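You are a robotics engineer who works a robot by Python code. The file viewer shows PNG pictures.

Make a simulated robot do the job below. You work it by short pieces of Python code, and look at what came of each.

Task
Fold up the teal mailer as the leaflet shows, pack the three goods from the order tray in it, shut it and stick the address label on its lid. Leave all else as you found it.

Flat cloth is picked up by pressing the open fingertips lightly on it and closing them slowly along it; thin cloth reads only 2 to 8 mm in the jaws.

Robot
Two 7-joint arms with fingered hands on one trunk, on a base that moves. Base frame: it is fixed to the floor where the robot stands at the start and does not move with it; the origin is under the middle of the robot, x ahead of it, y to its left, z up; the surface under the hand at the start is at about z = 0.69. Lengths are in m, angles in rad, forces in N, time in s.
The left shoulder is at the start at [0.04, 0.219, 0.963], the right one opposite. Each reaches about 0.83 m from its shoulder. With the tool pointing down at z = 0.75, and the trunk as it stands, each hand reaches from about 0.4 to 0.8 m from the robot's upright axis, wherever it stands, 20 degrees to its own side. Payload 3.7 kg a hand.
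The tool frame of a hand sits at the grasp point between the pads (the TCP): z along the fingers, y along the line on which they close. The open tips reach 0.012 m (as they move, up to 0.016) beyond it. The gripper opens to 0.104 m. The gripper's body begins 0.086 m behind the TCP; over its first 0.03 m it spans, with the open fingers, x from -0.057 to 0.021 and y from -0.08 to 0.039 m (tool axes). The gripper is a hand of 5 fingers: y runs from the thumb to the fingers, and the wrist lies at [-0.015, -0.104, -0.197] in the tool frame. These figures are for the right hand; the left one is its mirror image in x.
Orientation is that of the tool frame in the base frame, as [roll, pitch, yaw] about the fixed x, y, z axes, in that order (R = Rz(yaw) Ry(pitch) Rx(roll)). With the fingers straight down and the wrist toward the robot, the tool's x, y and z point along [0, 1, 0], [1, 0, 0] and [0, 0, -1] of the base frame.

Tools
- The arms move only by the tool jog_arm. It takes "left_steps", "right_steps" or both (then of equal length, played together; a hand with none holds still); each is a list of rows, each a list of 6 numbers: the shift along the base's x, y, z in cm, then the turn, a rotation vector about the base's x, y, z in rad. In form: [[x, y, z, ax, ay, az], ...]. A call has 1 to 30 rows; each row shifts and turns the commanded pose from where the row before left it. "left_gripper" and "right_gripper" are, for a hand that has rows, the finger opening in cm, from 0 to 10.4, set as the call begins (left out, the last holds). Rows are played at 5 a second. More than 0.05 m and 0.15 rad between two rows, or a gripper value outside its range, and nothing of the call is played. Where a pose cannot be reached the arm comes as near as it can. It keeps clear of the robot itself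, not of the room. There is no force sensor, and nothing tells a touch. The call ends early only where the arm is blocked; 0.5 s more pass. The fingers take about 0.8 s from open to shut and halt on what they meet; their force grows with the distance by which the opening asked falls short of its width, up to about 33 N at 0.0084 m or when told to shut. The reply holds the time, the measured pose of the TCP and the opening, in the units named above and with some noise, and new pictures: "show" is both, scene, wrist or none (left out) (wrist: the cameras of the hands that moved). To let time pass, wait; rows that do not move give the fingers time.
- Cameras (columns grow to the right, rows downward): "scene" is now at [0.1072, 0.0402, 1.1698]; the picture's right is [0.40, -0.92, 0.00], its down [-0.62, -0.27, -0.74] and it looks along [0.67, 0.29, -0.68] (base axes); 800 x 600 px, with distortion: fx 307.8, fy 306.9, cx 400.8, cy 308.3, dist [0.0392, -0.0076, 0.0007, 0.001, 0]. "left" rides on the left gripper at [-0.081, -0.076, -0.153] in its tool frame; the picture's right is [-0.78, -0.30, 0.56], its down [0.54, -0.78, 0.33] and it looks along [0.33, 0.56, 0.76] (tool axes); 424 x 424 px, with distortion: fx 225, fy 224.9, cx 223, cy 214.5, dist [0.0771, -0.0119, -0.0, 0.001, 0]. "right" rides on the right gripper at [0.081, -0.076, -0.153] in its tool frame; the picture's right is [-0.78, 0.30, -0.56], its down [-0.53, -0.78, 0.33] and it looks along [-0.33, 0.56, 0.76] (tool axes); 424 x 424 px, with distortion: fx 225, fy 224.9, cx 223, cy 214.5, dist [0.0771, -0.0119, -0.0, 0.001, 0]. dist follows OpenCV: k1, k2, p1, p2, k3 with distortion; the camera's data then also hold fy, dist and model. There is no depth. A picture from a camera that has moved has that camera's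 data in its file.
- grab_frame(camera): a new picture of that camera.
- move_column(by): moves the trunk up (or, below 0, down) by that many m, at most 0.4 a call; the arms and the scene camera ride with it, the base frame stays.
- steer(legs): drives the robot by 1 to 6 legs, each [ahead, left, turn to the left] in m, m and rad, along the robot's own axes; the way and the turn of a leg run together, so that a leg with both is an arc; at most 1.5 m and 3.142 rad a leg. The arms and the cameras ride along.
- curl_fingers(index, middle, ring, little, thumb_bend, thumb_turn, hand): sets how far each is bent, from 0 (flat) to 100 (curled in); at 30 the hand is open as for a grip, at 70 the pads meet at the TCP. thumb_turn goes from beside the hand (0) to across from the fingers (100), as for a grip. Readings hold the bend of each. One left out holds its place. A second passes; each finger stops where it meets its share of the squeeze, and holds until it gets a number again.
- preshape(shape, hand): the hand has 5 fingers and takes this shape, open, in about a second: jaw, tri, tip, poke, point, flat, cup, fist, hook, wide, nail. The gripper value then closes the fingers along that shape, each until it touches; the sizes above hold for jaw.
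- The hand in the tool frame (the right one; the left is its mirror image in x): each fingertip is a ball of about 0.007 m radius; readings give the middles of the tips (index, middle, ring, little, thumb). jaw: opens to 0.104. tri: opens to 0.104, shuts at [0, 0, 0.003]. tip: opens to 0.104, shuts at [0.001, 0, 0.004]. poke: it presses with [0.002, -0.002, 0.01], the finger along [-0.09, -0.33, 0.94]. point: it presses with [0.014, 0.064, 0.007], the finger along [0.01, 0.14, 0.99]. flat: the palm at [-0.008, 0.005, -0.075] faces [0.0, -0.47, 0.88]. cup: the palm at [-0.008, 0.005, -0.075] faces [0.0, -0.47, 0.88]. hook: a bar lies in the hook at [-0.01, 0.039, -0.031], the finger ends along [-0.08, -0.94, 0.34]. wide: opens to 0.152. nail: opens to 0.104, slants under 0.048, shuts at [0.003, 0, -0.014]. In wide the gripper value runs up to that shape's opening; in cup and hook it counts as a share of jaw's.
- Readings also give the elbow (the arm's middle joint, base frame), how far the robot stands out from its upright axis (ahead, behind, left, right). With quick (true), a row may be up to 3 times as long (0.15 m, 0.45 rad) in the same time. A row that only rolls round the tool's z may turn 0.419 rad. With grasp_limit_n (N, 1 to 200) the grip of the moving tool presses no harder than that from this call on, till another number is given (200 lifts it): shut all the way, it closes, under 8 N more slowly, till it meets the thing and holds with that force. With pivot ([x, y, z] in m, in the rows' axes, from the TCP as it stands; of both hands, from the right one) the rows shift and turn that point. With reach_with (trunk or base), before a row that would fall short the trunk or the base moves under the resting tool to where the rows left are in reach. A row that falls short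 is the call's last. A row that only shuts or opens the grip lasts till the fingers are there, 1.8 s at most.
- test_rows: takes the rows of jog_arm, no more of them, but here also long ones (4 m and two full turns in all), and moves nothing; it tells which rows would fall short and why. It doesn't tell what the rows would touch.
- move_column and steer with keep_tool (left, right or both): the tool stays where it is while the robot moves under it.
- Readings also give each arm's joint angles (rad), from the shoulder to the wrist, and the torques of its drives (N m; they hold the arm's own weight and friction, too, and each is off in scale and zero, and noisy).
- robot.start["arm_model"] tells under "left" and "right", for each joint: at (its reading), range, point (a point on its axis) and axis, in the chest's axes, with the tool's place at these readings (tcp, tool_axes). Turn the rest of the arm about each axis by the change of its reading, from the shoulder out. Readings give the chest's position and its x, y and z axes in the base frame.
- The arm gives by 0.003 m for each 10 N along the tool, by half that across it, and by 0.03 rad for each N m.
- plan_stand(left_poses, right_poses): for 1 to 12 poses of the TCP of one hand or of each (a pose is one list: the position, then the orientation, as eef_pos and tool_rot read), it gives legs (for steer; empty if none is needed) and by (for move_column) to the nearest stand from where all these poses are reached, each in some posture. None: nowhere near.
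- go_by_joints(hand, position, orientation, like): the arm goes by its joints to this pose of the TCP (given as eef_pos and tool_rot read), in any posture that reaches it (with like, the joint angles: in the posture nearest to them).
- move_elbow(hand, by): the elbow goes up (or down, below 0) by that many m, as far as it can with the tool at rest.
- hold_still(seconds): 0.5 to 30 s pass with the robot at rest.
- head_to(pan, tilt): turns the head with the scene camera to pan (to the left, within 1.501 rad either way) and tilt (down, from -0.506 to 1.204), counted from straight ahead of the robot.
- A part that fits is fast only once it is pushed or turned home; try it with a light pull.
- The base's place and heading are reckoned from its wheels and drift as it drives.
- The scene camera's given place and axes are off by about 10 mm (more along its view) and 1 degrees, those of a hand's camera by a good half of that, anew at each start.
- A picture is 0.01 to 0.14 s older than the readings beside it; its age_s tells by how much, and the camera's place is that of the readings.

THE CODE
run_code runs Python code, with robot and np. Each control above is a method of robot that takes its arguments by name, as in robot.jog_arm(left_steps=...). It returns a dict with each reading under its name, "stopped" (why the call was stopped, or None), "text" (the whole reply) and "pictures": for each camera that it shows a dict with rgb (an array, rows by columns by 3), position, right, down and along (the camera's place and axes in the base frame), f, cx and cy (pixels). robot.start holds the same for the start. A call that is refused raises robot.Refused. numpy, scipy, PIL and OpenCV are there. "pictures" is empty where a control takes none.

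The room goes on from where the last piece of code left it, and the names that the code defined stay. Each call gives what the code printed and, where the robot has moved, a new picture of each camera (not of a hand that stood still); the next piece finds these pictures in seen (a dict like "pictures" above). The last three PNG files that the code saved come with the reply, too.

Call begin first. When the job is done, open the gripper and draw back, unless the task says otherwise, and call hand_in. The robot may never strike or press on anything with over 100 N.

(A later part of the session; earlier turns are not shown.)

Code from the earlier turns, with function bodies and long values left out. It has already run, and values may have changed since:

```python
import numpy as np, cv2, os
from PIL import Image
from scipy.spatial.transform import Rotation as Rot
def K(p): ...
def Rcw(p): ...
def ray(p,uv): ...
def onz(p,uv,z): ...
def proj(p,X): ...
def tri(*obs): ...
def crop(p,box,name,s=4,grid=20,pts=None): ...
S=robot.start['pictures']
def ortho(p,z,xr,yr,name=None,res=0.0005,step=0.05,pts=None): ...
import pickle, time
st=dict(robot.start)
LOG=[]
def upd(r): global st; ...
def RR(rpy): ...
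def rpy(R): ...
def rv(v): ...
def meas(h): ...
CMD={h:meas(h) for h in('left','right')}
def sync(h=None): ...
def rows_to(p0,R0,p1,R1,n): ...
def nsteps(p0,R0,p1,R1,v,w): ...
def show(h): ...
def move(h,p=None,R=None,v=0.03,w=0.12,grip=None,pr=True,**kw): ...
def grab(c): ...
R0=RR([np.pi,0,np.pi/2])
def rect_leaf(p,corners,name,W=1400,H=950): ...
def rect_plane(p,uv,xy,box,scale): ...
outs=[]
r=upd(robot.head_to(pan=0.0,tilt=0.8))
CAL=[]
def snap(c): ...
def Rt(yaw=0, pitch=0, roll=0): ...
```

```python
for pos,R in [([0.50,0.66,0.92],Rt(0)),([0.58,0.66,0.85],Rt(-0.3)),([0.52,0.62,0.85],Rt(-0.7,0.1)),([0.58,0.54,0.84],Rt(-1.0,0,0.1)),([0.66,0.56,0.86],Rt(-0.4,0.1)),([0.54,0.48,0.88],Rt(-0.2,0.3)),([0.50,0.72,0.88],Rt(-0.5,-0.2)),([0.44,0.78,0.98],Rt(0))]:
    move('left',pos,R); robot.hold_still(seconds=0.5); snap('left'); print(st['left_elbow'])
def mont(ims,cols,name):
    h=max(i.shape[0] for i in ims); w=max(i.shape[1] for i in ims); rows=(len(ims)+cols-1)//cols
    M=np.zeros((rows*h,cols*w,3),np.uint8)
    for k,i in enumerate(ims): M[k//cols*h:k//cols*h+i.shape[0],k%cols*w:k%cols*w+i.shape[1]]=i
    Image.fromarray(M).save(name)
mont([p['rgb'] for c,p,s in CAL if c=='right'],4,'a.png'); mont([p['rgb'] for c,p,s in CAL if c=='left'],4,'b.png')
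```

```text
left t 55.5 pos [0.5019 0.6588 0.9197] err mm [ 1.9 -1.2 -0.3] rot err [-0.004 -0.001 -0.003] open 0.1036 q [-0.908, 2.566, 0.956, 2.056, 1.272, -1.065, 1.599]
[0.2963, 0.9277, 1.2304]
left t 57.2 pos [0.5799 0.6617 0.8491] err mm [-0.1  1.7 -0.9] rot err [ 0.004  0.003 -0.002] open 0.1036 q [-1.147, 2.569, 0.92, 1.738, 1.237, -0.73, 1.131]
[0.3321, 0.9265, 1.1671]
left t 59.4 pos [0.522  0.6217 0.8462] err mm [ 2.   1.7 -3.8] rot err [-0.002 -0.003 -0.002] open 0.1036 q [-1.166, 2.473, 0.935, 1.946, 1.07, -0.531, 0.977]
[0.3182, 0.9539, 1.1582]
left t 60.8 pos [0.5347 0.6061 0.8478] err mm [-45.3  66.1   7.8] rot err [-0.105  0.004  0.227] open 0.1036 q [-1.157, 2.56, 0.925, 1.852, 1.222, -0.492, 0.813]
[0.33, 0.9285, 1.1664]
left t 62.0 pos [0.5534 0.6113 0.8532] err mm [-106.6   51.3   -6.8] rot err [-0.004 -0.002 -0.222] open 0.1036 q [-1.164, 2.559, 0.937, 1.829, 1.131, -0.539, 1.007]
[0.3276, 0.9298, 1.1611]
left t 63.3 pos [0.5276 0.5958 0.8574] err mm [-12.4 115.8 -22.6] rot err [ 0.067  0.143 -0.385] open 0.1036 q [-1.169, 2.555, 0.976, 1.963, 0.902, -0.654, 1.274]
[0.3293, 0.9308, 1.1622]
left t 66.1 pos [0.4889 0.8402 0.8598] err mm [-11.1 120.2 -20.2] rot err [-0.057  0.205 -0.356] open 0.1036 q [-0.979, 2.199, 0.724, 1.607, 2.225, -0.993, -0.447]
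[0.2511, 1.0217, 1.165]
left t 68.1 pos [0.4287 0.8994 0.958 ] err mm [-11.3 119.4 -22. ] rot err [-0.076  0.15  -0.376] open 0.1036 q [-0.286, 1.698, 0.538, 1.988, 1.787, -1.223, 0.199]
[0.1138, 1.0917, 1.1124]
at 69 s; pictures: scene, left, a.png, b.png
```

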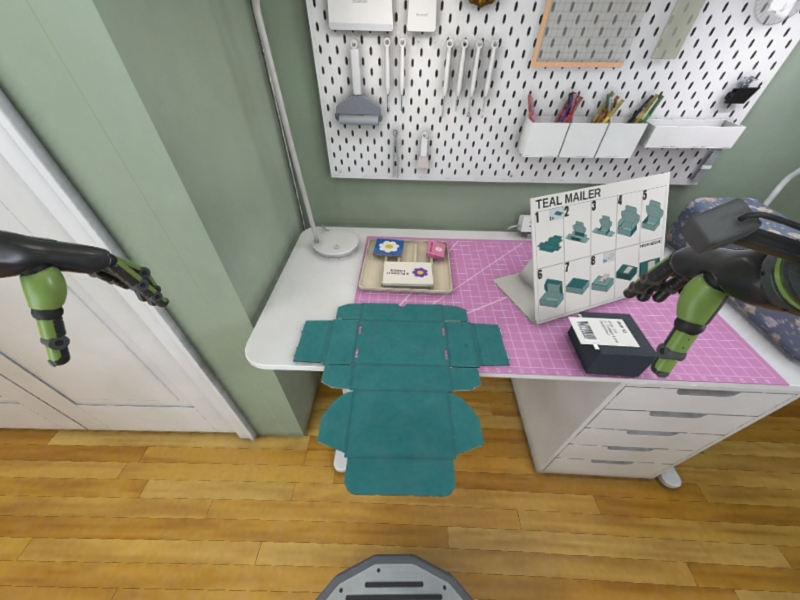

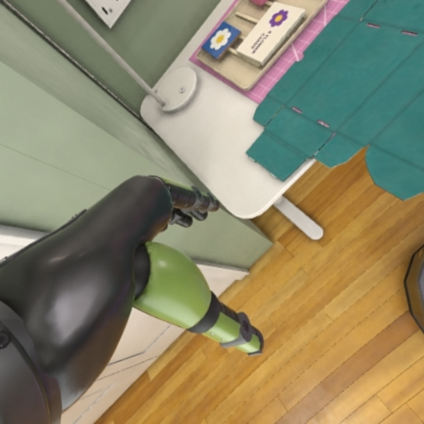

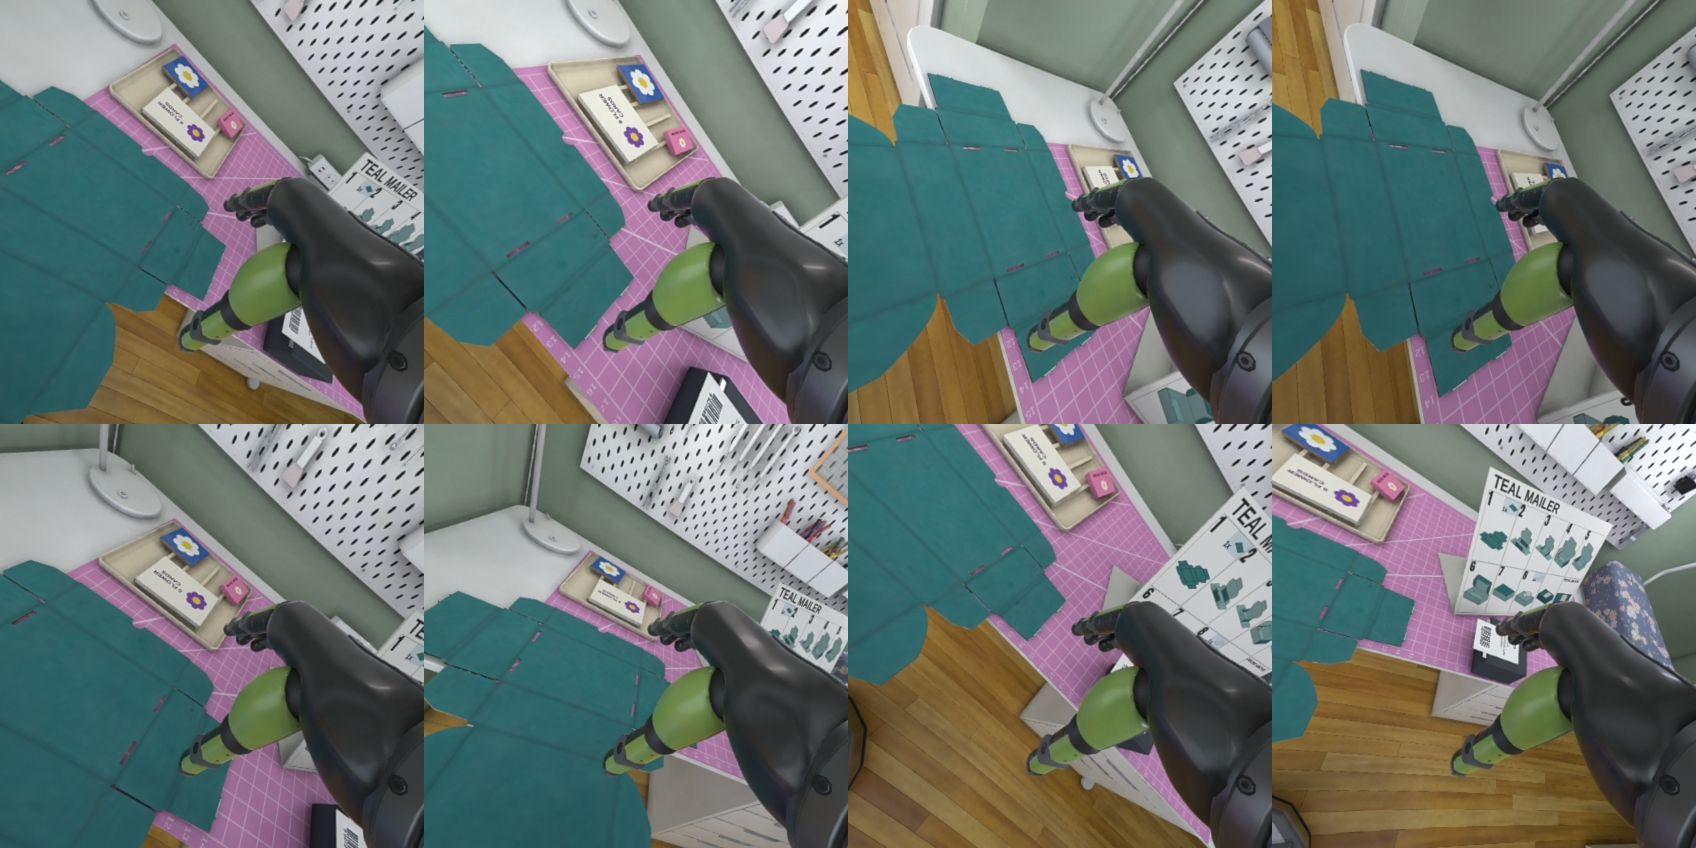

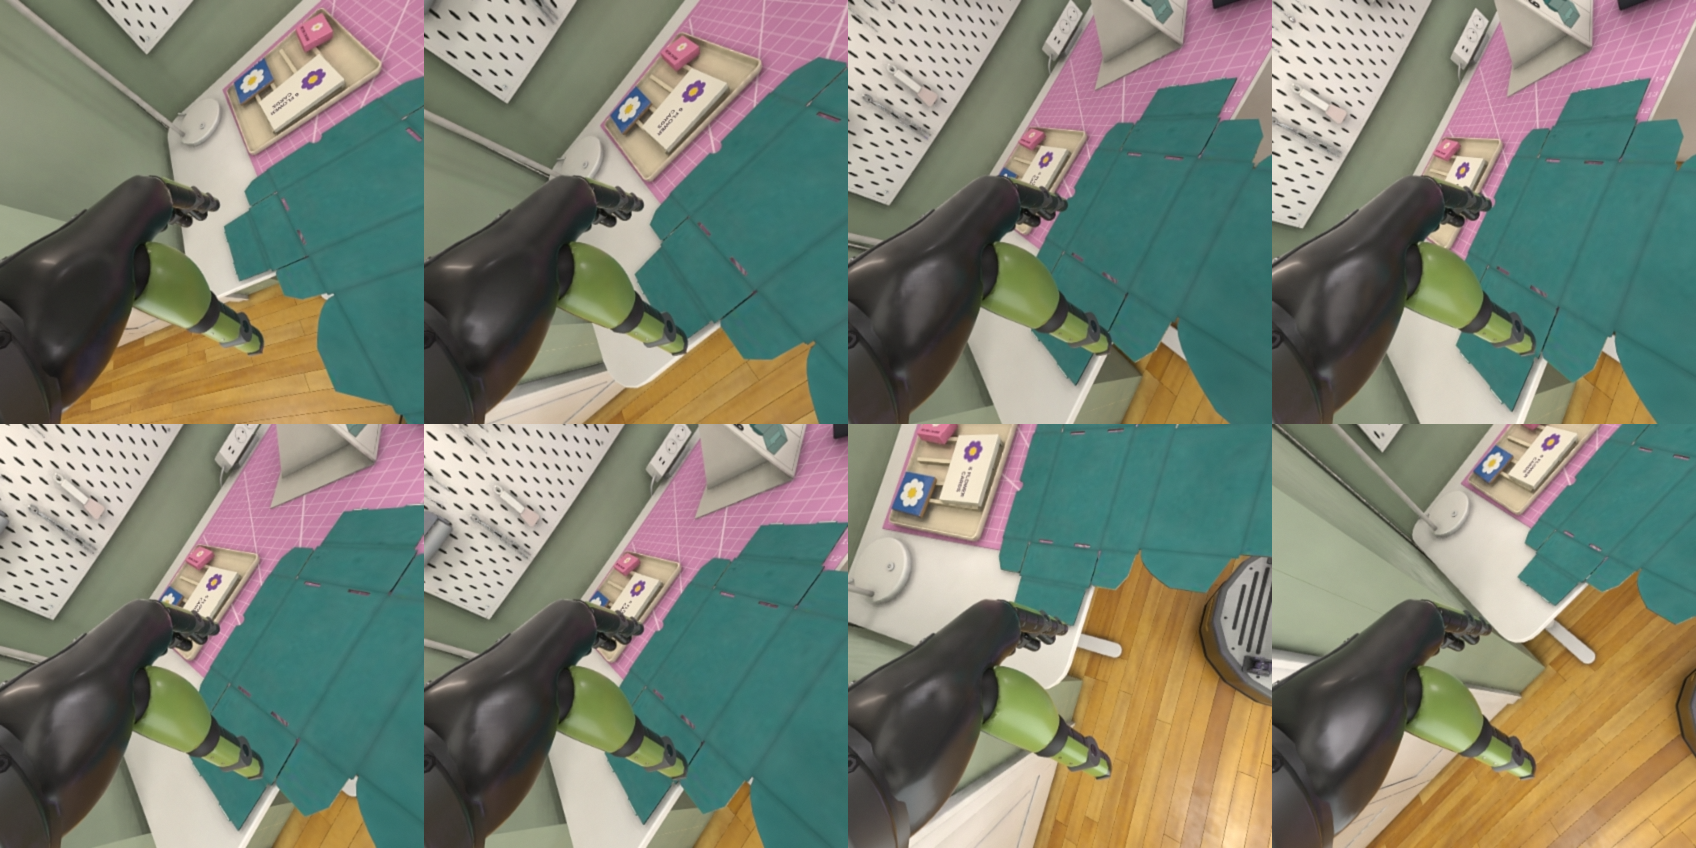

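```python
sync()
r=robot.test_rows(left_steps=[[20,-20,0,0,0,-1.5],[30,0,0,0,0,0]]); print(r.keys()); print(r['text'])
r=robot.test_rows(left_steps=[[1,0,0,0,0,0]]); print(r)
AM=robot.start['arm_model']
def fk_chest(h,q,full=False):
    m=AM[h]; R=np.eye(3); t=np.zeros(3); pts=[];axs=[]
    for i in range(7):
        a=np.array(m['axis'][i]); a=a/np.linalg.norm(a); c=np.array(m['point'][i])
        pts.append(R@c+t); axs.append(R@a)
        Ri=rv(a*(q[i]-m['at'][i])); ti=c-Ri@c
        t=R@ti+t; R=R@Ri
    p=R@np.array(m['tcp'])+t; Rt_=R@np.array(m['tool_axes']).T
    return (p,Rt_,np.array(pts),np.array(axs)) if full else (p,Rt_)
def chest(s=None):
    s=s or st
    return np.array(s['chest position']),np.array(s['chest axes'])
for c,p,s in CAL[6:]:
    cp,cA=chest(s); P,R=fk_chest(c,s[c+'_joint angles'])
    for nm,A in (('rows',cA.T),('cols',cA)):
        e=A@P+cp-np.array(s[c+'_eef_pos']); er=Rot.from_matrix(A@R@RR(s[c+'_tool_rot']).T).as_rotvec()
        print(c,nm,np.round(e*1000,1),np.round(er,3),end=' | ')
    print(s['robot x, y, heading'])
```

```text
dict_keys(['stopped', 'text', 'left hand would fall short', 'left fingertips at the last pose, as now bent (base frame)', 'pictures'])
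left hand would fall short: row 1, 2 (row 1: joint 1, 2 at its end (1 is at the shoulder); short by 0.072 m and 0.384 rad; no clear posture reaches the last pose from here; it does with the base 0.45 m ahead and 0.0 to the left; with reach_with the robot looks for a place from which the rows are in reach)
left fingertips at the last pose, as now bent (base frame): [[0.906, 0.645, 0.949], [0.922, 0.639, 0.946], [0.938, 0.633, 0.948], [0.954, 0.628, 0.966], [0.948, 0.753, 0.964]]
{'stopped': None, 'text': 'every row is in reach\nleft fingertips at the last pose, as now bent (base frame): [[0.491, 0.87, 0.949], [0.498, 0.885, 0.946], [0.505, 0.901, 0.948], [0.511, 0.917, 0.966], [0.386, 0.919, 0.964]]', 'every row is in reach': '', 'left fingertips at the last pose, as now bent (base frame)': [[0.491, 0.87, 0.949], [0.498, 0.885, 0.946], [0.505, 0.901, 0.948], [0.511, 0.917, 0.966], [0.386, 0.919, 0.964]], 'pictures': {}}
right rows [-1.6 -2.  -0.3] [0.001 0.001 0.003] | right cols [13.6 49.4  0.5] [ 0.002 -0.001  0.107] | [0.0149, 0.5675, -0.054]
right rows [ 0.7 -2.7  2.4] [ 0.004 -0.001  0.002] | right cols [21.9 57.5  3.6] [ 0.005 -0.004  0.106] | [0.0149, 0.5675, -0.054]
right rows [ 0.7 -3.   1.9] [ 0.004 -0.003 -0.002] | right cols [15.5 50.7  2.8] [ 0.005 -0.005  0.103] | [0.0149, 0.5675, -0.054]
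right rows [ 0.2 -1.9  2.1] [0.003 0.    0.001] | right cols [14.5 53.2  3. ] [ 0.004 -0.001  0.105] | [0.0149, 0.5675, -0.054]
right rows [ 0.9 -2.6  1.6] [ 0.003 -0.001 -0.   ] | right cols [15.1 58.6  3. ] [ 0.004 -0.003  0.104] | [0.0149, 0.5675, -0.054]
right rows [-1.  -4.4  0.4] [-0.    -0.003 -0.002] | right cols [ 3.6 42.1  1.3] [ 0.002 -0.005  0.103] | [0.0149, 0.5675, -0.054]
right rows [-0.  -1.5 -0.5] [0.004 0.    0.002] | right cols [29.4 43.5 -0. ] [ 0.004 -0.001  0.106] | [0.0149, 0.5675, -0.054]
right rows [ 0.2 -1.9  0.9] [ 0.001 -0.005  0.   ] | right cols [31.6 37.   0.9] [ 0.001 -0.005  0.104] | [0.0149, 0.5675, -0.054]
left rows [-2.3 -2.2  0.3] [0.006 0.    0.001] | left cols [-14.2  47.3   1.1] [ 0.004 -0.001  0.105] | [0.0149, 0.5675, -0.054]
left rows [ 0.5 -0.2  2.1] [ 0.003 -0.001  0.001] | left cols [-11.9  57.6   3.5] [ 0.001 -0.004  0.105] | [0.0149, 0.5675, -0.054]
left rows [-1.4  0.   1.2] [0.002 0.001 0.001] | left cols [-9.6 51.9  2. ] [ 0.001 -0.001  0.105] | [0.0149, 0.5675, -0.054]
left rows [-0.2 -1.5  0.9] [ 0.     0.001 -0.002] | left cols [-6.7 52.   1.8] [-0.001 -0.001  0.102] | [0.0149, 0.5675, -0.054]
left rows [-0.4 -1.   0.9] [ 0.004  0.001 -0.003] | left cols [-7.6 54.2  2. ] [ 0.001 -0.001  0.101] | [0.0149, 0.5675, -0.054]
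left rows [ 0.5 -1.6  0.5] [ 0.002 -0.002  0.   ] | left cols [-4.9 51.1  1.7] [ 0.001 -0.005  0.105] | [0.0149, 0.5675, -0.054]
left rows [-0.6 -1.3 -0.9] [ 0.    -0.002  0.001] | left cols [-31.1  46.3  -0. ] [ 0.    -0.004  0.105] | [0.0149, 0.5675, -0.054]
left rows [ 2.3 -0.2  2.9] [ 0.004 -0.003  0.003] | left cols [-34.7  41.2   3.2] [ 0.004 -0.003  0.107] | [0.0149, 0.5675, -0.054]
at 69 s; pictures: scene
```

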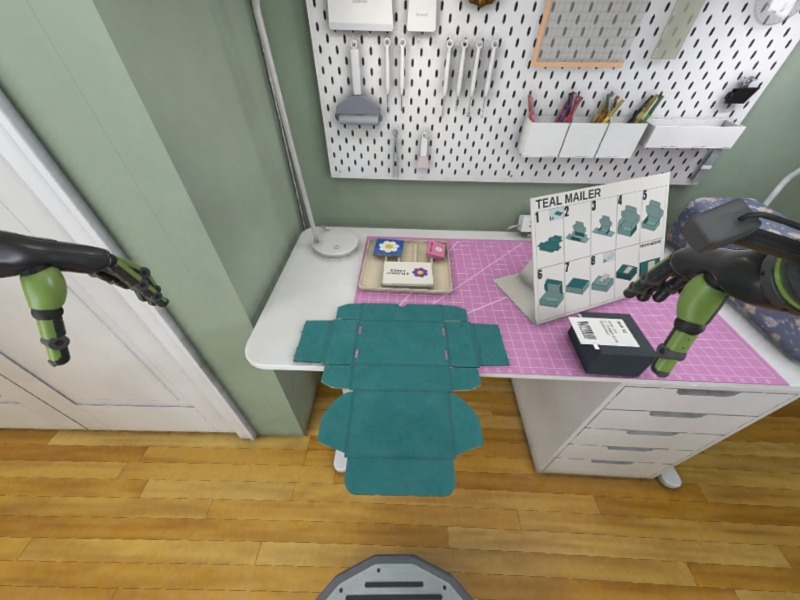

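```python
from scipy.optimize import least_squares
polyR=np.array([(215,200),(270,168),(310,168),(424,245),(424,424),(355,424),(295,320),(225,350),(175,362),(168,330),(225,265),(255,232),(225,222)])
def handmask(c):
    if c=='scene':
        m=np.full((600,800),255,np.uint8); return m
    m=np.full((424,424),255,np.uint8)
    pl=polyR.copy()
    if c=='left': pl[:,0]=np.where(pl[:,0]>=424,0,443-pl[:,0]); pl=np.r_[pl]
    cv2.fillPoly(m,[pl.astype(np.int32)],0)
    if c=='left': m[235:,:90]=0
    return cv2.erode(m,np.ones((9,9),np.uint8),borderValue=0)
XR=(0.25,1.05);YR=(0.1,0.9);RES=0.0007
def o2w(uv,z=0.69): uv=np.array(uv).reshape(-1,2); return np.c_[XR[1]-uv[:,1]*RES,YR[1]-uv[:,0]*RES,np.full(len(uv),z)]
def teal(im):
    h=cv2.cvtColor(im,cv2.COLOR_RGB2HSV); return ((h[...,0]>75)&(h[...,0]<102)&(h[...,1]>70)).astype(np.float32)
O=[]
for c,p,s in CAL:
    im=ortho(p,0.69,XR,YR,res=RES,step=0)
    q=dict(p); q['rgb']=handmask(c); m=ortho(q,0.69,XR,YR,res=RES,step=0)>250
    O.append((im,m))
ref=cv2.GaussianBlur(teal(O[0][0]),(0,0),6)
W=[]
for (im,m),(c,p,s) in zip(O,CAL):
    t=cv2.GaussianBlur(teal(im),(0,0),6); w=np.eye(2,3,dtype=np.float32)
    mm=cv2.erode(m.astype(np.uint8),np.ones((25,25),np.uint8))
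    try:
        cc,w=cv2.findTransformECC(ref,t,w,cv2.MOTION_EUCLIDEAN,(3,100,1e-5),mm,5)
        cc,w=cv2.findTransformECC(ref,t,w,cv2.MOTION_AFFINE,(3,100,1e-5),mm,5)
    except Exception as e: cc=-1
    W.append(w); print(c,round(cc,3),np.round(w@[530,680,1]-[530,680],1))
```

```text
scene 1.0 [-0. -0.]
scene 1.0 [11.5  5.8]
scene 0.999 [-13.2  -9.8]
scene 1.0 [-1.4  6.3]
scene 1.0 [ 1.2 -4.4]
scene 1.0 [-0.1 -0.3]
right 1.0 [ 16.9 -32. ]
right 0.999 [ 18. -30.]
right 1.0 [ 21.  -28.3]
right 0.999 [ 18.1 -27.8]
right 1.0 [ 16.8 -28.4]
right 1.0 [ 14.3 -32.9]
right 1.0 [ 16.5 -29.8]
right 0.991 [ 25.8 -34.1]
left 1.0 [ 22.  -30.5]
left 0.999 [ 22.8 -29.7]
left 0.999 [ 18.5 -31.3]
left 0.999 [ 22.  -29.8]
left 0.999 [ 21.4 -30.2]
left 0.999 [ 22.2 -30.4]
left 1.0 [ 22.9 -30.8]
left 0.999 [ 23.3 -30.2]
at 69 s; pictures: none, as the robot has not moved
```

```python
def gray(im):
    g=cv2.cvtColor(im,cv2.COLOR_RGB2GRAY).astype(np.float32); g=cv2.GaussianBlur(g,(0,0),1.5); return g
G=[gray(im) for im,m in O]
# region on desk plane: teal or pink in reference view, outside tray etc.
def planemask(im):
    h=cv2.cvtColor(im,cv2.COLOR_RGB2HSV); pink=((h[...,0]>140)&(h[...,0]<175)&(h[...,1]>25))
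    return (teal(im)>0)|pink
tracks=[]
hw=20
for a in [6,7,10,12,14,15,16,20]:
    im,m=O[a]
    pm=cv2.morphologyEx(planemask(im).astype(np.uint8),cv2.MORPH_CLOSE,np.ones((9,9),np.uint8))
    pm=cv2.erode((pm&m).astype(np.uint8),np.ones((2*hw+5,2*hw+5),np.uint8))
    ww=o2w(np.stack(np.meshgrid(np.arange(pm.shape[1]),np.arange(pm.shape[0])),-1).reshape(-1,2)).reshape(pm.shape+(3,))
    pm[(ww[...,0]>0.76)&(ww[...,1]>0.33)]=0; pm[ww[...,0]>0.92]=0
    cs=cv2.goodFeaturesToTrack(G[a],60,0.03,25,mask=pm,blockSize=15)
    if cs is None: continue
    Wa=np.vstack([W[a],[0,0,1]])
    for cpt in cs.reshape(-1,2).astype(int):
        T=G[a][cpt[1]-hw:cpt[1]+hw+1,cpt[0]-hw:cpt[0]+hw+1]
        if T.shape!=(2*hw+1,2*hw+1): continue
        tr={a:proj(CAL[a][1],o2w(cpt))[0]}
        for b in range(len(O)):
            if b==a: continue
            q=np.round(W[b]@np.linalg.inv(Wa)@[cpt[0],cpt[1],1]).astype(int); sr=9
            y0,x0=q[1]-hw-sr,q[0]-hw-sr
            if x0<0 or y0<0: continue
            Sx=G[b][y0:y0+2*(hw+sr)+1,x0:x0+2*(hw+sr)+1]; mm=O[b][1][y0:y0+2*(hw+sr)+1,x0:x0+2*(hw+sr)+1]
            if Sx.shape!=(2*(hw+sr)+1,)*2 or not mm.all(): continue
            R_=cv2.matchTemplate(Sx,T,cv2.TM_CCOEFF_NORMED); _,mx,_,l=cv2.minMaxLoc(R_)
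            if mx<0.8 or min(l)==0 or max(l)==2*sr: continue
            dx=0.5*(R_[l[1],l[0]-1]-R_[l[1],l[0]+1])/(R_[l[1],l[0]-1]-2*mx+R_[l[1],l[0]+1]); dy=0.5*(R_[l[1]-1,l[0]]-R_[l[1]+1,l[0]])/(R_[l[1]-1,l[0]]-2*mx+R_[l[1]+1,l[0]])
            tr[b]=proj(CAL[b][1],o2w([q[0]+l[0]-sr+dx,q[1]+l[1]-sr+dy]))[0]
        if len(tr)>=5: tracks.append((o2w(cpt)[0],tr))
print(len(tracks),[sum(b in t for _,t in tracks) for b in range(len(O))])
CORR={c:np.zeros(6) for c in('scene','left','right')}
def fix(p,c,x=None):
    x=CORR[c] if x is None else x
    q=dict(p); M=Rcw(p); q['position']=np.array(p['position'])+M.T@x[:3]
    M2=rv(x[3:6]).T@M; q['right'],q['down'],q['along']=M2; return q
names=['scene','left','right']
obsv=[[(k,t[b]) for k,(X,t) in enumerate(tracks) if b in t] for b in range(len(O))]
def resid(x,ret=False):
    cams=[fix(p,c,x[6*names.index(c):6*names.index(c)+6]) for c,p,s in CAL]
    A=np.zeros((len(tracks),3,3));bb=np.zeros((len(tracks),3))
    for b,cm in enumerate(cams):
        if not obsv[b]: continue
        idx=[k for k,_ in obsv[b]]; d=ray(cm,[u for _,u in obsv[b]]); M=np.eye(3)-d[:,:,None]*d[:,None,:]
        A[idx]+=M; bb[idx]+=M@cm['position']
    X=np.linalg.solve(A,bb[...,None])[...,0]
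    out=[]
    for b,cm in enumerate(cams):
        if not obsv[b]: continue
        idx=[k for k,_ in obsv[b]]; out.append((proj(cm,X[idx])-np.array([u for _,u in obsv[b]])).ravel())
    if ret: return X,out
    pri=np.concatenate([x[6*i:6*i+6]/np.array([.01]*3+[.017]*3)*(1 if i==0 else 1.6) for i in range(3)])*3
    return np.concatenate(out+[pri])
sol=least_squares(resid,np.zeros(18),loss='soft_l1',x_scale=0.01)
print(sol.x.reshape(3,6)); X,out=resid(sol.x,True)
print([round(float(np.sqrt(np.mean(o**2))),2) for o in out]); print([np.round(o.reshape(-1,2).mean(0),1).tolist() for o in out])
Aa=np.c_[X[:,0]-0.6,X[:,1]-0.5,np.ones(len(X))]; co=np.linalg.lstsq(Aa,X[:,2],rcond=None)[0]; print(co,np.std(X[:,2]-Aa@co))
```

```text
317 [285, 284, 302, 294, 293, 292, 169, 164, 47, 41, 167, 100, 241, 127, 150, 179, 219, 202, 195, 192, 117, 123]
[[-0.0006 -0.0023  0.0146  0.0219  0.0175 -0.0072]
 [-0.0022 -0.0011  0.0004  0.0026 -0.0016 -0.0003]
 [ 0.0032 -0.0034 -0.004  -0.0033  0.0042 -0.0039]]
[0.16, 0.17, 0.18, 0.16, 0.14, 0.15, 0.36, 0.52, 0.52, 0.46, 0.51, 0.37, 0.22, 0.59, 0.24, 0.26, 0.83, 0.44, 0.17, 0.34, 0.28, 0.16]
[[-0.0, -0.1], [0.0, -0.1], [-0.1, 0.1], [-0.0, 0.0], [0.0, -0.1], [0.0, -0.0], [-0.3, 0.3], [-0.5, 0.3], [-0.3, -0.6], [0.2, 0.5], [0.2, -0.6], [0.3, 0.3], [0.2, 0.1], [0.2, -0.4], [-0.2, 0.0], [-0.2, -0.1], [0.9, -0.7], [-0.4, 0.4], [0.0, -0.1], [-0.1, 0.4], [-0.3, 0.2], [0.1, 0.0]]
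[0.0018 0.0006 0.6929] 0.001186259215950913
at 69 s; pictures: none, as the robot has not moved
```

```python
for i,c in enumerate(names): CORR[c]=sol.x[6*i:6*i+6].copy()
def grab(c):
    r=upd(robot.grab_frame(camera=c)); return fix(r['pictures'][c],c)
def cam(c): return fix(seen[c],c)
CF=[fix(p,c) for c,p,s in CAL]
# heights: blank vs mat
isb=np.array([teal(O[0][0])[int((XR[1]-(t[0][0]-0.022))/RES),int((YR[1]-(t[0][1]+0.013))/RES)] for t in tracks])>0
print('z blank',np.median(X[isb,2]),'z mat',np.median(X[~isb,2]),isb.sum())
def mosaic(idx,z,xr,yr,res):
    acc=0;ws=0
    for b in idx:
        p=CF[b]; c=CAL[b][0]
        im=ortho(p,z,xr,yr,res=res,step=0).astype(float); q=dict(p); q['rgb']=handmask(c); m=ortho(q,z,xr,yr,res=res,step=0)>250
        xs=np.arange(xr[1],xr[0],-res); ys=np.arange(yr[1],yr[0],-res); Xg,Yg=np.meshgrid(xs,ys,indexing='ij')
        d2=(Xg-p['position'][0])**2+(Yg-p['position'][1])**2+(z-p['position'][2])**2
        w=cv2.GaussianBlur(cv2.erode(m.astype(np.uint8),np.ones((15,15),np.uint8)).astype(float),(0,0),4)*m*(p['f']**2/d2/1e6)**4
        acc=acc+im*w[...,None]; ws=ws+w
    return (acc/np.maximum(ws,1e-12)[...,None]).astype(np.uint8)
def grid(im,xr,yr,res,step=0.02):
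    im=im.copy()
    for gx in np.arange(np.ceil(xr[0]/step)*step,xr[1],step):
        r=int(round((xr[1]-gx)/res)); cv2.putText(im,'%.2f'%gx,(2,r+4),0,0.4,(255,0,0),1)
        for gy in np.arange(np.ceil(yr[0]/step)*step,yr[1],step):
            cv2.drawMarker(im,(int(round((yr[1]-gy)/res)),r),(255,0,0),cv2.MARKER_CROSS,3,1)
    for gy in np.arange(np.ceil(yr[0]/step)*step,yr[1],step):
        cv2.putText(im,'%.2f'%gy,(int((yr[1]-gy)/res)-14,12),0,0.4,(255,0,0),1)
    return im
xr=(0.26,0.76);yr=(0.25,0.80)
M=mosaic([0]+list(range(6,22)),0.694,xr,yr,0.0004)
Image.fromarray(grid(np.clip((M.astype(float)-30)*1.6,0,255).astype(np.uint8),xr,yr,0.0004)).save('a.png')
crop(CF[7],(0,170,230,400),'b.png',5)
crop(CF[15],(190,170,424,400),'c.png',5);
```

```text
z blank 0.6942587465307388 z mat 0.6927895659980293 24
at 69 s; pictures: a.png, b.png, c.png
```

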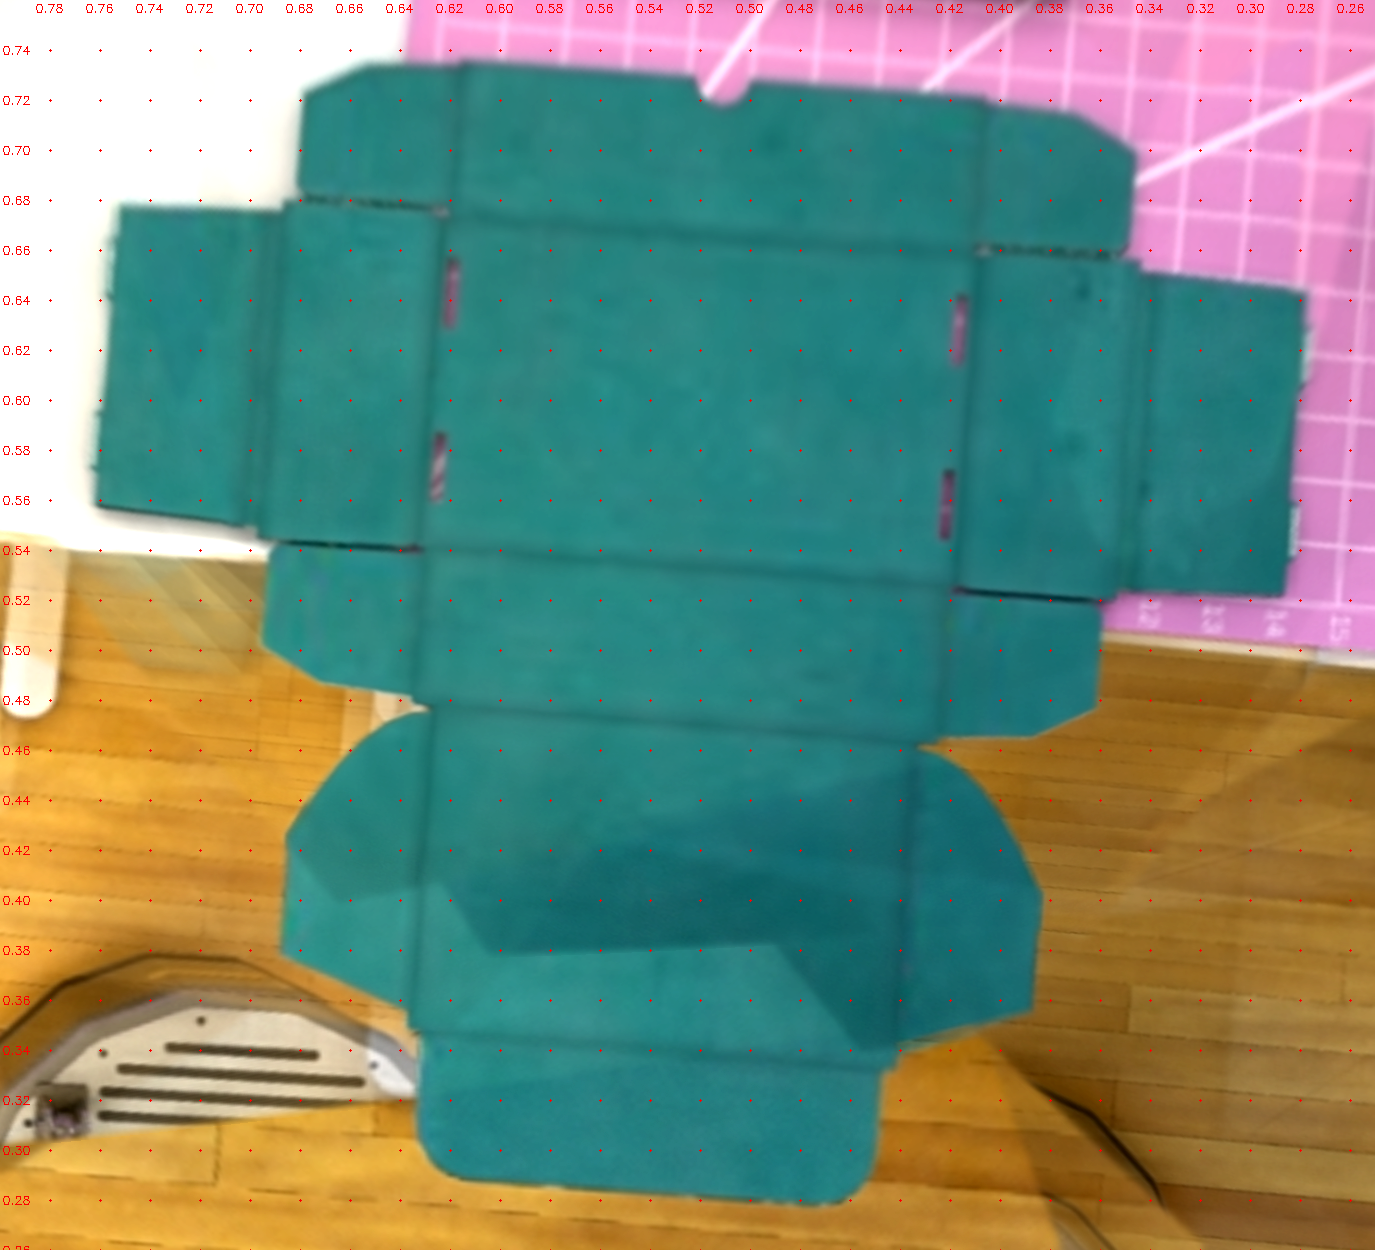

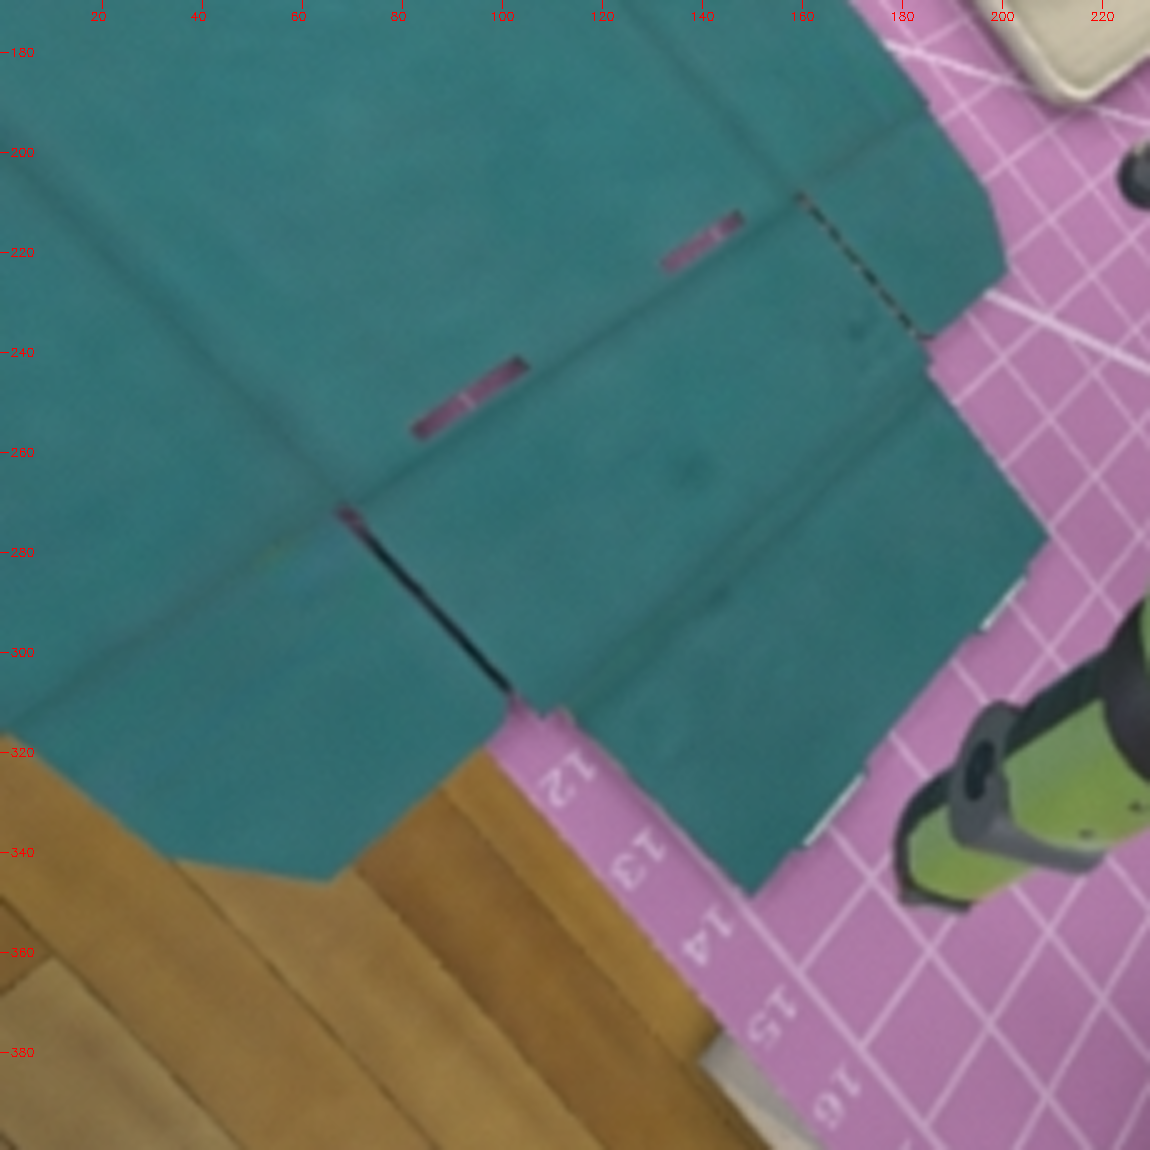

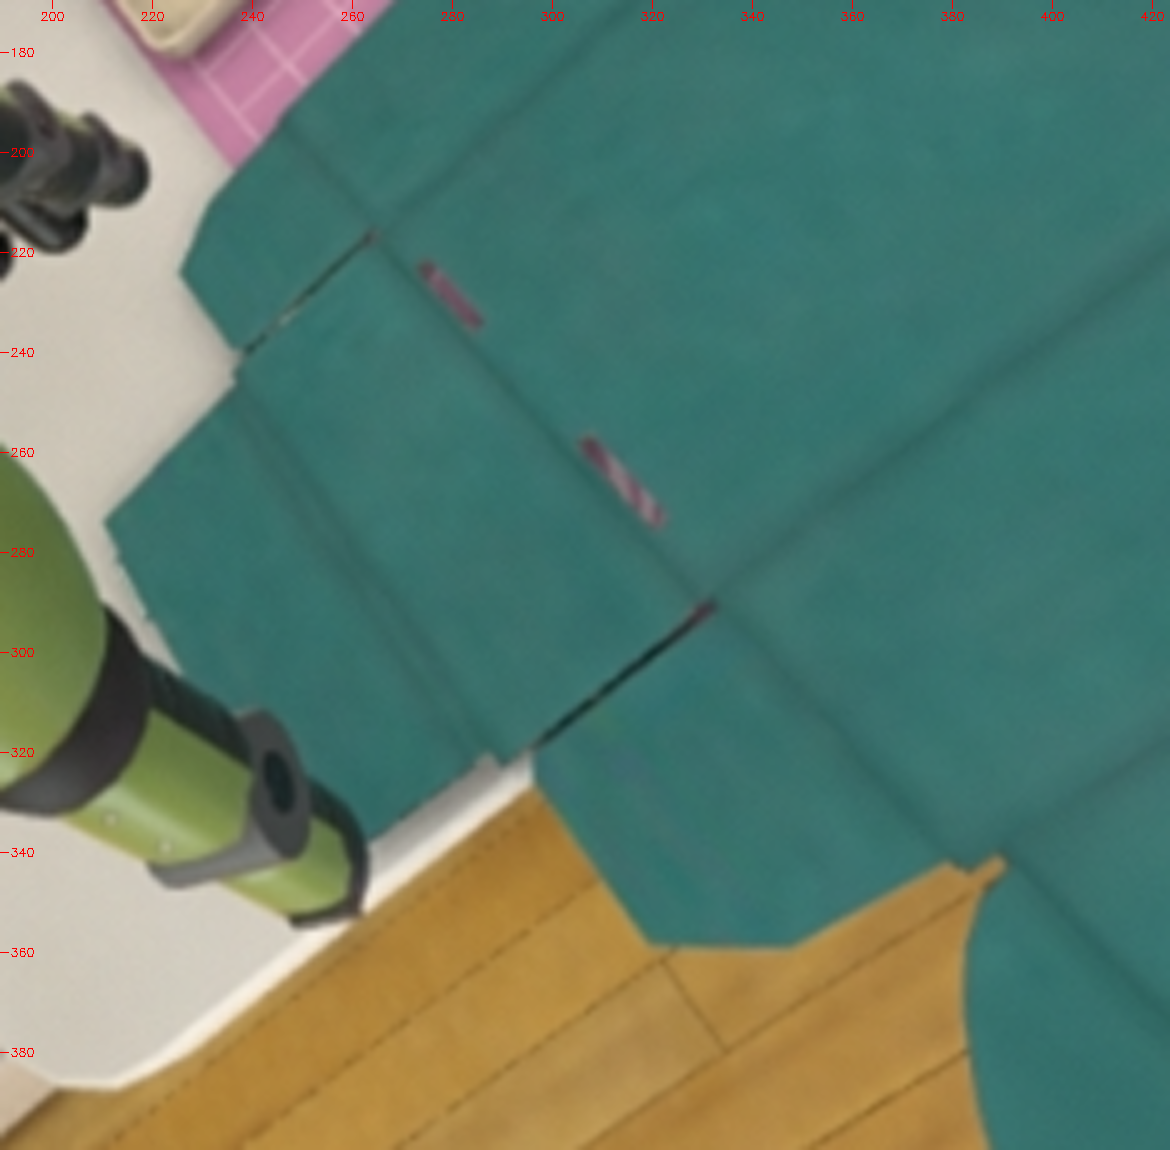

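```python
class Short(Exception): pass
def test(h,rows):
    r=robot.test_rows(**{h+'_steps':rows}); 
    return ('every row is in reach' in r), r['text'].split('\n')[0]
def play(L=None,Rr=None,pr=True,tol=0.012,gl=None,gr=None,**kw):
    """L, Rr: lists of absolute (p,R) waypoints, one per row"""
    ways={h:w for h,w in(('left',L),('right',Rr)) if w is not None}
    n=max(len(w) for w in ways.values())
    for h in ways: ways[h]=list(ways[h])+[ways[h][-1]]*(n-len(ways[h]))
    r=None
    for i in range(0,n,30):
        a={}
        for h,w in ways.items():
            p0,Q0=CMD[h]; rows=[]
            for p,R in w[i:i+30]:
                rows.append([float(x) for x in np.r_[(np.array(p)-p0)*100,Rot.from_matrix(R@Q0.T).as_rotvec()]]); p0,Q0=np.array(p,float),R
            a[h+'_steps']=rows
        t=robot.test_rows(**a)
        if 'every row is in reach' not in t: raise Short('not played: '+t['text'].split('\n')[0])
        if gl is not None: a['left_gripper']=gl
        if gr is not None: a['right_gripper']=gr
        r=upd(robot.jog_arm(**a,**kw))
        extra=[l for l in r['text'].split('\n') if any(k in l.lower() for k in('short','block','stop','back'))]
        for h,w in ways.items(): p,R=w[min(i+30,n)-1]; CMD[h]=(np.array(p,float),R)
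        bad=[h for h in ways if np.linalg.norm(meas(h)[0]-CMD[h][0])>tol]
        if r['stopped'] or extra or bad:
            print(extra)
            for h in ways: show(h); sync(h)
            raise Short('fell short / blocked')
    if pr:
        for h in ways: show(h)
    return r
def seg(a,b,v=0.03,w=0.12,n=None):
    (p0,Q0),(p1,Q1)=a,b; p0=np.array(p0,float); p1=np.array(p1,float)
    n=n or nsteps(p0,Q0,p1,Q1,v,w); ww=Rot.from_matrix(Q1@Q0.T).as_rotvec()
    return [(p0+(p1-p0)*k/n, rv(ww*k/n)@Q0) for k in range(1,n+1)]
def path(h,pts,v=0.03,w=0.12):
    out=[];a=CMD[h]
    for b in pts: out+=seg(a,b,v,w); a=b
    return out
def go(h,way,grip=None,**kw):
    return play(L=way,gl=grip,**kw) if h=='left' else play(Rr=way,gr=grip,**kw)
def move(h,p=None,R=None,v=0.03,w=0.12,grip=None,**kw):
    p0,Q0=CMD[h]
    return go(h,seg((p0,Q0),(p0 if p is None else p,Q0 if R is None else R),v,w),grip,**kw)
move('right',[0.45,0.36,1.0],Rt(0.2))
move('left',[0.42,0.80,1.0],Rt(-0.1))
FT={}
for b in [0,10,20,30,40,50,60,70,80,90,100]:
    r=upd(robot.curl_fingers(index=b,middle=b,ring=b,little=b,thumb_bend=0,thumb_turn=0,hand='right')); FT[b]=np.array(st['right_fingertips']); print(b,st['right_bend'],FT[b].tolist())
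```

```text
right t 70.5 pos [0.4497 0.3582 1.0009] err mm [-0.3 -1.8  0.9] rot err [ 0.003  0.004 -0.002] open 0.1037 q [1.728, 0.995, -1.279, 2.117, -1.768, 1.475, -2.264]
left t 71.7 pos [0.422  0.7974 0.9992] err mm [ 2.  -2.6 -0.8] rot err [ 0.003  0.    -0.003] open 0.1036 q [-0.271, 2.051, 0.611, 2.302, 1.566, -1.089, 1.026]
0 [12.0, 4.0, 0.0, 8.0, 11.0, 61.0] [[0.0106, 0.0836, -0.0101], [-0.0111, 0.1008, -0.0149], [-0.0331, 0.0978, -0.0243], [-0.0519, 0.0709, -0.03], [0.0552, -0.0734, -0.0178]]
10 [11.0, 10.0, 10.0, 10.0, 6.0, 16.0] [[0.009, 0.0834, -0.0102], [-0.0101, 0.0923, -0.008], [-0.0308, 0.0875, -0.0128], [-0.05, 0.0701, -0.0289], [0.1023, -0.0548, -0.0712]]
20 [20.0, 20.0, 20.0, 20.0, 0.0, 6.0] [[0.0078, 0.0724, -0.0047], [-0.0109, 0.0768, 0.0009], [-0.0291, 0.0732, -0.0055], [-0.0461, 0.0643, -0.0245], [0.1069, -0.0472, -0.0901]]
30 [30.0, 30.0, 30.0, 29.0, 0.0, 6.0] [[0.0062, 0.0592, 0.004], [-0.011, 0.0591, 0.0044], [-0.0265, 0.0603, -0.0008], [-0.0437, 0.0569, -0.0197], [0.1069, -0.0472, -0.0901]]
40 [34.0, 40.0, 40.0, 39.0, 0.0, 6.0] [[0.006, 0.0535, 0.004], [-0.0102, 0.0464, 0.0039], [-0.0267, 0.0472, -0.0009], [-0.0429, 0.0467, -0.0148], [0.1069, -0.0472, -0.0901]]
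50 [50.0, 50.0, 50.0, 41.0, 0.0, 6.0] [[0.0056, 0.0331, 0.0049], [-0.0111, 0.0327, 0.0042], [-0.0272, 0.0331, 0.0], [-0.0449, 0.0451, -0.0143], [0.1069, -0.0472, -0.0901]]
60 [60.0, 59.0, 60.0, 51.0, 0.0, 6.0] [[0.0056, 0.0195, 0.0038], [-0.01, 0.0194, 0.0035], [-0.0274, 0.021, -0.0004], [-0.0448, 0.032, -0.0113], [0.1069, -0.0472, -0.0901]]
70 [69.0, 70.0, 70.0, 69.0, 0.0, 6.0] [[0.0062, 0.0076, 0.0039], [-0.0114, 0.0074, 0.0044], [-0.0266, 0.0086, -0.0009], [-0.0413, 0.0106, -0.013], [0.1069, -0.0472, -0.0901]]
80 [77.0, 80.0, 80.0, 77.0, 0.0, 6.0] [[0.0048, -0.008, -0.008], [-0.0096, -0.0099, -0.0164], [-0.0248, -0.0115, -0.0188], [-0.0404, -0.0035, -0.0222], [0.1069, -0.0472, -0.0901]]
90 [86.0, 90.0, 90.0, 87.0, 0.0, 6.0] [[0.004, -0.018, -0.0289], [-0.0092, -0.0142, -0.0396], [-0.0235, -0.0177, -0.044], [-0.0333, -0.0157, -0.0414], [0.1069, -0.0472, -0.0901]]
100 [96.0, 100.0, 100.0, 97.0, 0.0, 6.0] [[0.0035, -0.0123, -0.0497], [-0.0102, -0.0071, -0.0564], [-0.0238, -0.0097, -0.0636], [-0.0338, -0.0131, -0.0618], [0.1069, -0.0472, -0.0901]]
at 85 s; pictures: scene, right, left
```

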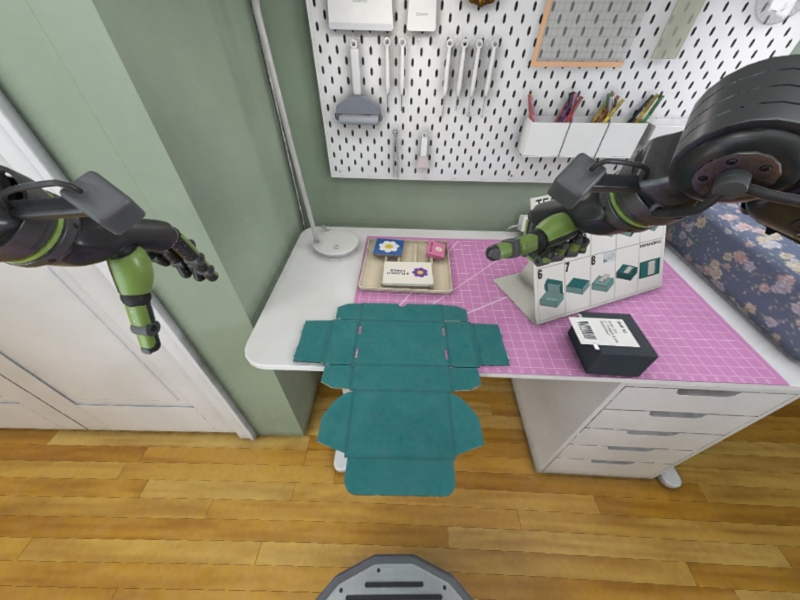

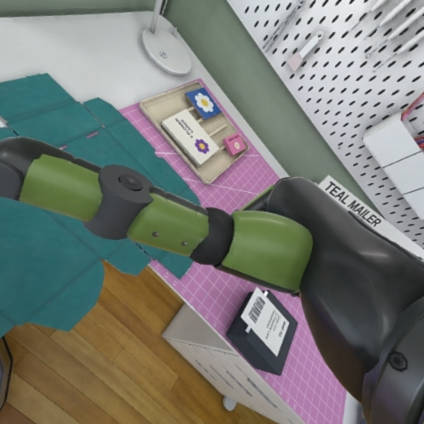

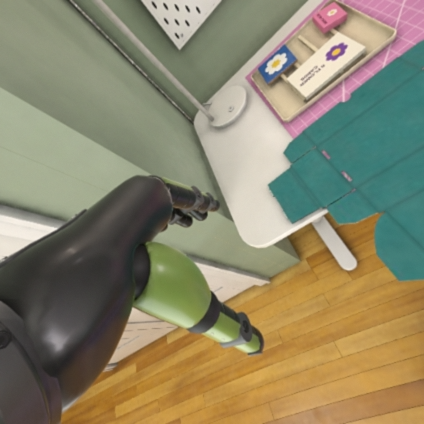

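```python
LIM=np.array(AM['left']['range'])
def fk(h,q,full=False,ch=None):
    cp,cA=ch or chest(); A=cA.T
    o=fk_chest(h,q,True)
    return (A@o[0]+cp,A@o[1],o[2]@A.T+cp,o[3]@A.T) if full else (A@o[0]+cp,A@o[1])
def ik(h,p,R,q0,ch=None,it=80,center=0.0):
    q=np.array(q0,float)
    for k in range(it):
        P,Q,pts,ax=fk(h,q,True,ch)
        e=np.r_[np.array(p)-P,0.3*Rot.from_matrix(R@Q.T).as_rotvec()]
        J=np.r_[np.cross(ax,P-pts).T,0.3*ax.T]
        Ji=J.T@np.linalg.inv(J@J.T+1e-4*np.eye(6)); dq=Ji@e
        if center and k<it-8:
            mid=LIM.mean(1); hr=(LIM[:,1]-LIM[:,0])/2; z=-center*((q-mid)/hr)**5
            dq+=(np.eye(7)-Ji@J)@z
        m=np.abs(dq).max()
        if m>0.4: dq*=0.4/m
        q=np.clip(q+dq,LIM[:,0]+0.02,LIM[:,1]-0.02)
        if np.linalg.norm(e)<1e-4 and not center: break
    P,Q=fk(h,q,False,ch); return q,np.linalg.norm(np.r_[np.array(p)-P,0.3*Rot.from_matrix(R@Q.T).as_rotvec()])
def margin(q): return float(np.minimum(q-LIM[:,0],LIM[:,1]-q).min())
def iks(h,p,R,n=25,ch=None,pr=True):
    rng=np.random.default_rng(0); out=[]
    for k in range(n):
        q,e=ik(h,p,R,rng.uniform(LIM[:,0],LIM[:,1])*0.8,ch,it=50,center=0.3)
        if e<1e-3 and not any(np.abs(q-o).max()<0.35 for o in out): out.append(q)
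    out.sort(key=lambda q:-margin(q))
    if pr:
        for q in out: print(h,np.round(q,2),'margin %.2f'%margin(q),'elbow',np.round(fk(h,q,True,ch)[2][3],2))
    return out
t0=time.time()
iks('left',[0.58,0.62,0.75],Rt(-0.5)); iks('right',[0.58,0.46,0.75],Rt(0.5)); print(time.time()-t0)
iks('left',[0.45,0.80,1.0],Rt(-0.1)); iks('right',[0.45,0.36,1.0],Rt(0.2));
```

```text
left [ 1.01  0.54 -1.16  1.59  0.79 -1.1   0.54] margin 0.91 elbow [0.32 0.92 0.93]
left [ 1.46  0.58 -1.8   1.59 -2.17  0.78 -2.28] margin 0.69 elbow [0.35 0.92 1.03]
left [ 0.68  0.28 -0.58  1.59  0.5  -1.37  0.17] margin 0.64 elbow [0.28 0.85 0.84]
right [ 1.12  0.53 -1.28  1.52  0.92 -1.    0.45] margin 0.94 elbow [0.29 0.18 0.95]
right [ 0.73  0.28 -0.63  1.52  0.6  -1.32  0.08] margin 0.68 elbow [0.26 0.25 0.85]
right [ 1.5   0.53 -1.86  1.52 -2.04  0.69 -2.44] margin 0.56 elbow [0.32 0.18 1.04]
right [ 0.62  0.06 -0.33  1.52 -2.76  1.45  2.98] margin 0.02 elbow [0.24 0.32 0.82]
2.4606685638427734
left [ 1.71  1.21 -1.24  2.2   1.37 -1.54  0.93] margin 0.31 elbow [0.21 1.06 1.09]
left [ 1.86  1.22 -1.4   2.2  -1.75  1.48 -2.2 ] margin 0.31 elbow [0.2  1.06 1.11]
left [-0.37  2.08  0.65  2.2   1.56 -1.05  0.98] margin 0.31 elbow [0.16 1.05 1.22]
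left [-0.29  2.14  0.55  2.2  -1.55  0.98 -2.16] margin 0.31 elbow [0.15 1.04 1.24]
right [ 1.91  1.   -1.5   2.12 -1.73  1.37 -2.23] margin 0.39 elbow [0.21 0.08 1.13]
right [ 1.76  0.99 -1.32  2.12  1.37 -1.46  0.89] margin 0.39 elbow [0.22 0.08 1.11]
right [-0.58  2.28  0.85  2.12  1.61 -0.94  0.94] margin 0.29 elbow [0.16 0.1  1.24]
at 85 s; pictures: none, as the robot has not moved
```

```python
sc=CF[0]
print('pillar corner floor',onz(sc,[(305,434),(255,436),(100,431)],0.0))
print('table corners',onz(sc,[(245,355),(258,367),(305,229),(500,233),(700,384)],0.69))
print('lamp base',onz(sc,[(335,243),(316,243)],0.70))
print('leaflet feet',onz(sc,[(537,324),(495,279),(662,287)],0.693))
print('tray',onz(sc,[(358,288),(453,291),(449,238),(368,236)],0.703))
print('printer',onz(sc,[(587,373),(640,377)],0.693))
print(sc['position'])
```

```text
pillar corner floor [[0.699  0.8939 0.    ]
 [0.7032 1.091  0.    ]
 [0.7643 1.7007 0.    ]]
table corners [[ 0.5773  0.871   0.69  ]
 [ 0.5434  0.8341  0.69  ]
 [ 1.1198  0.8265  0.69  ]
 [ 1.0725  0.1473  0.69  ]
 [ 0.4614 -0.0925  0.69  ]]
lamp base [[1.0124 0.7122 0.7   ]
 [1.014  0.7731 0.7   ]]
leaflet feet [[ 0.6387  0.1816  0.693 ]
 [ 0.8179  0.2365  0.693 ]
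 [ 0.7635 -0.217   0.693 ]]
tray [[0.7819 0.6288 0.703 ]
 [0.7593 0.3709 0.703 ]
 [1.0262 0.3363 0.703 ]
 [1.0473 0.6059 0.703 ]]
printer [[0.494  0.129  0.693 ]
 [0.4803 0.023  0.693 ]]
[0.1387 0.5594 1.255 ]
at 85 s; pictures: none, as the robot has not moved
```

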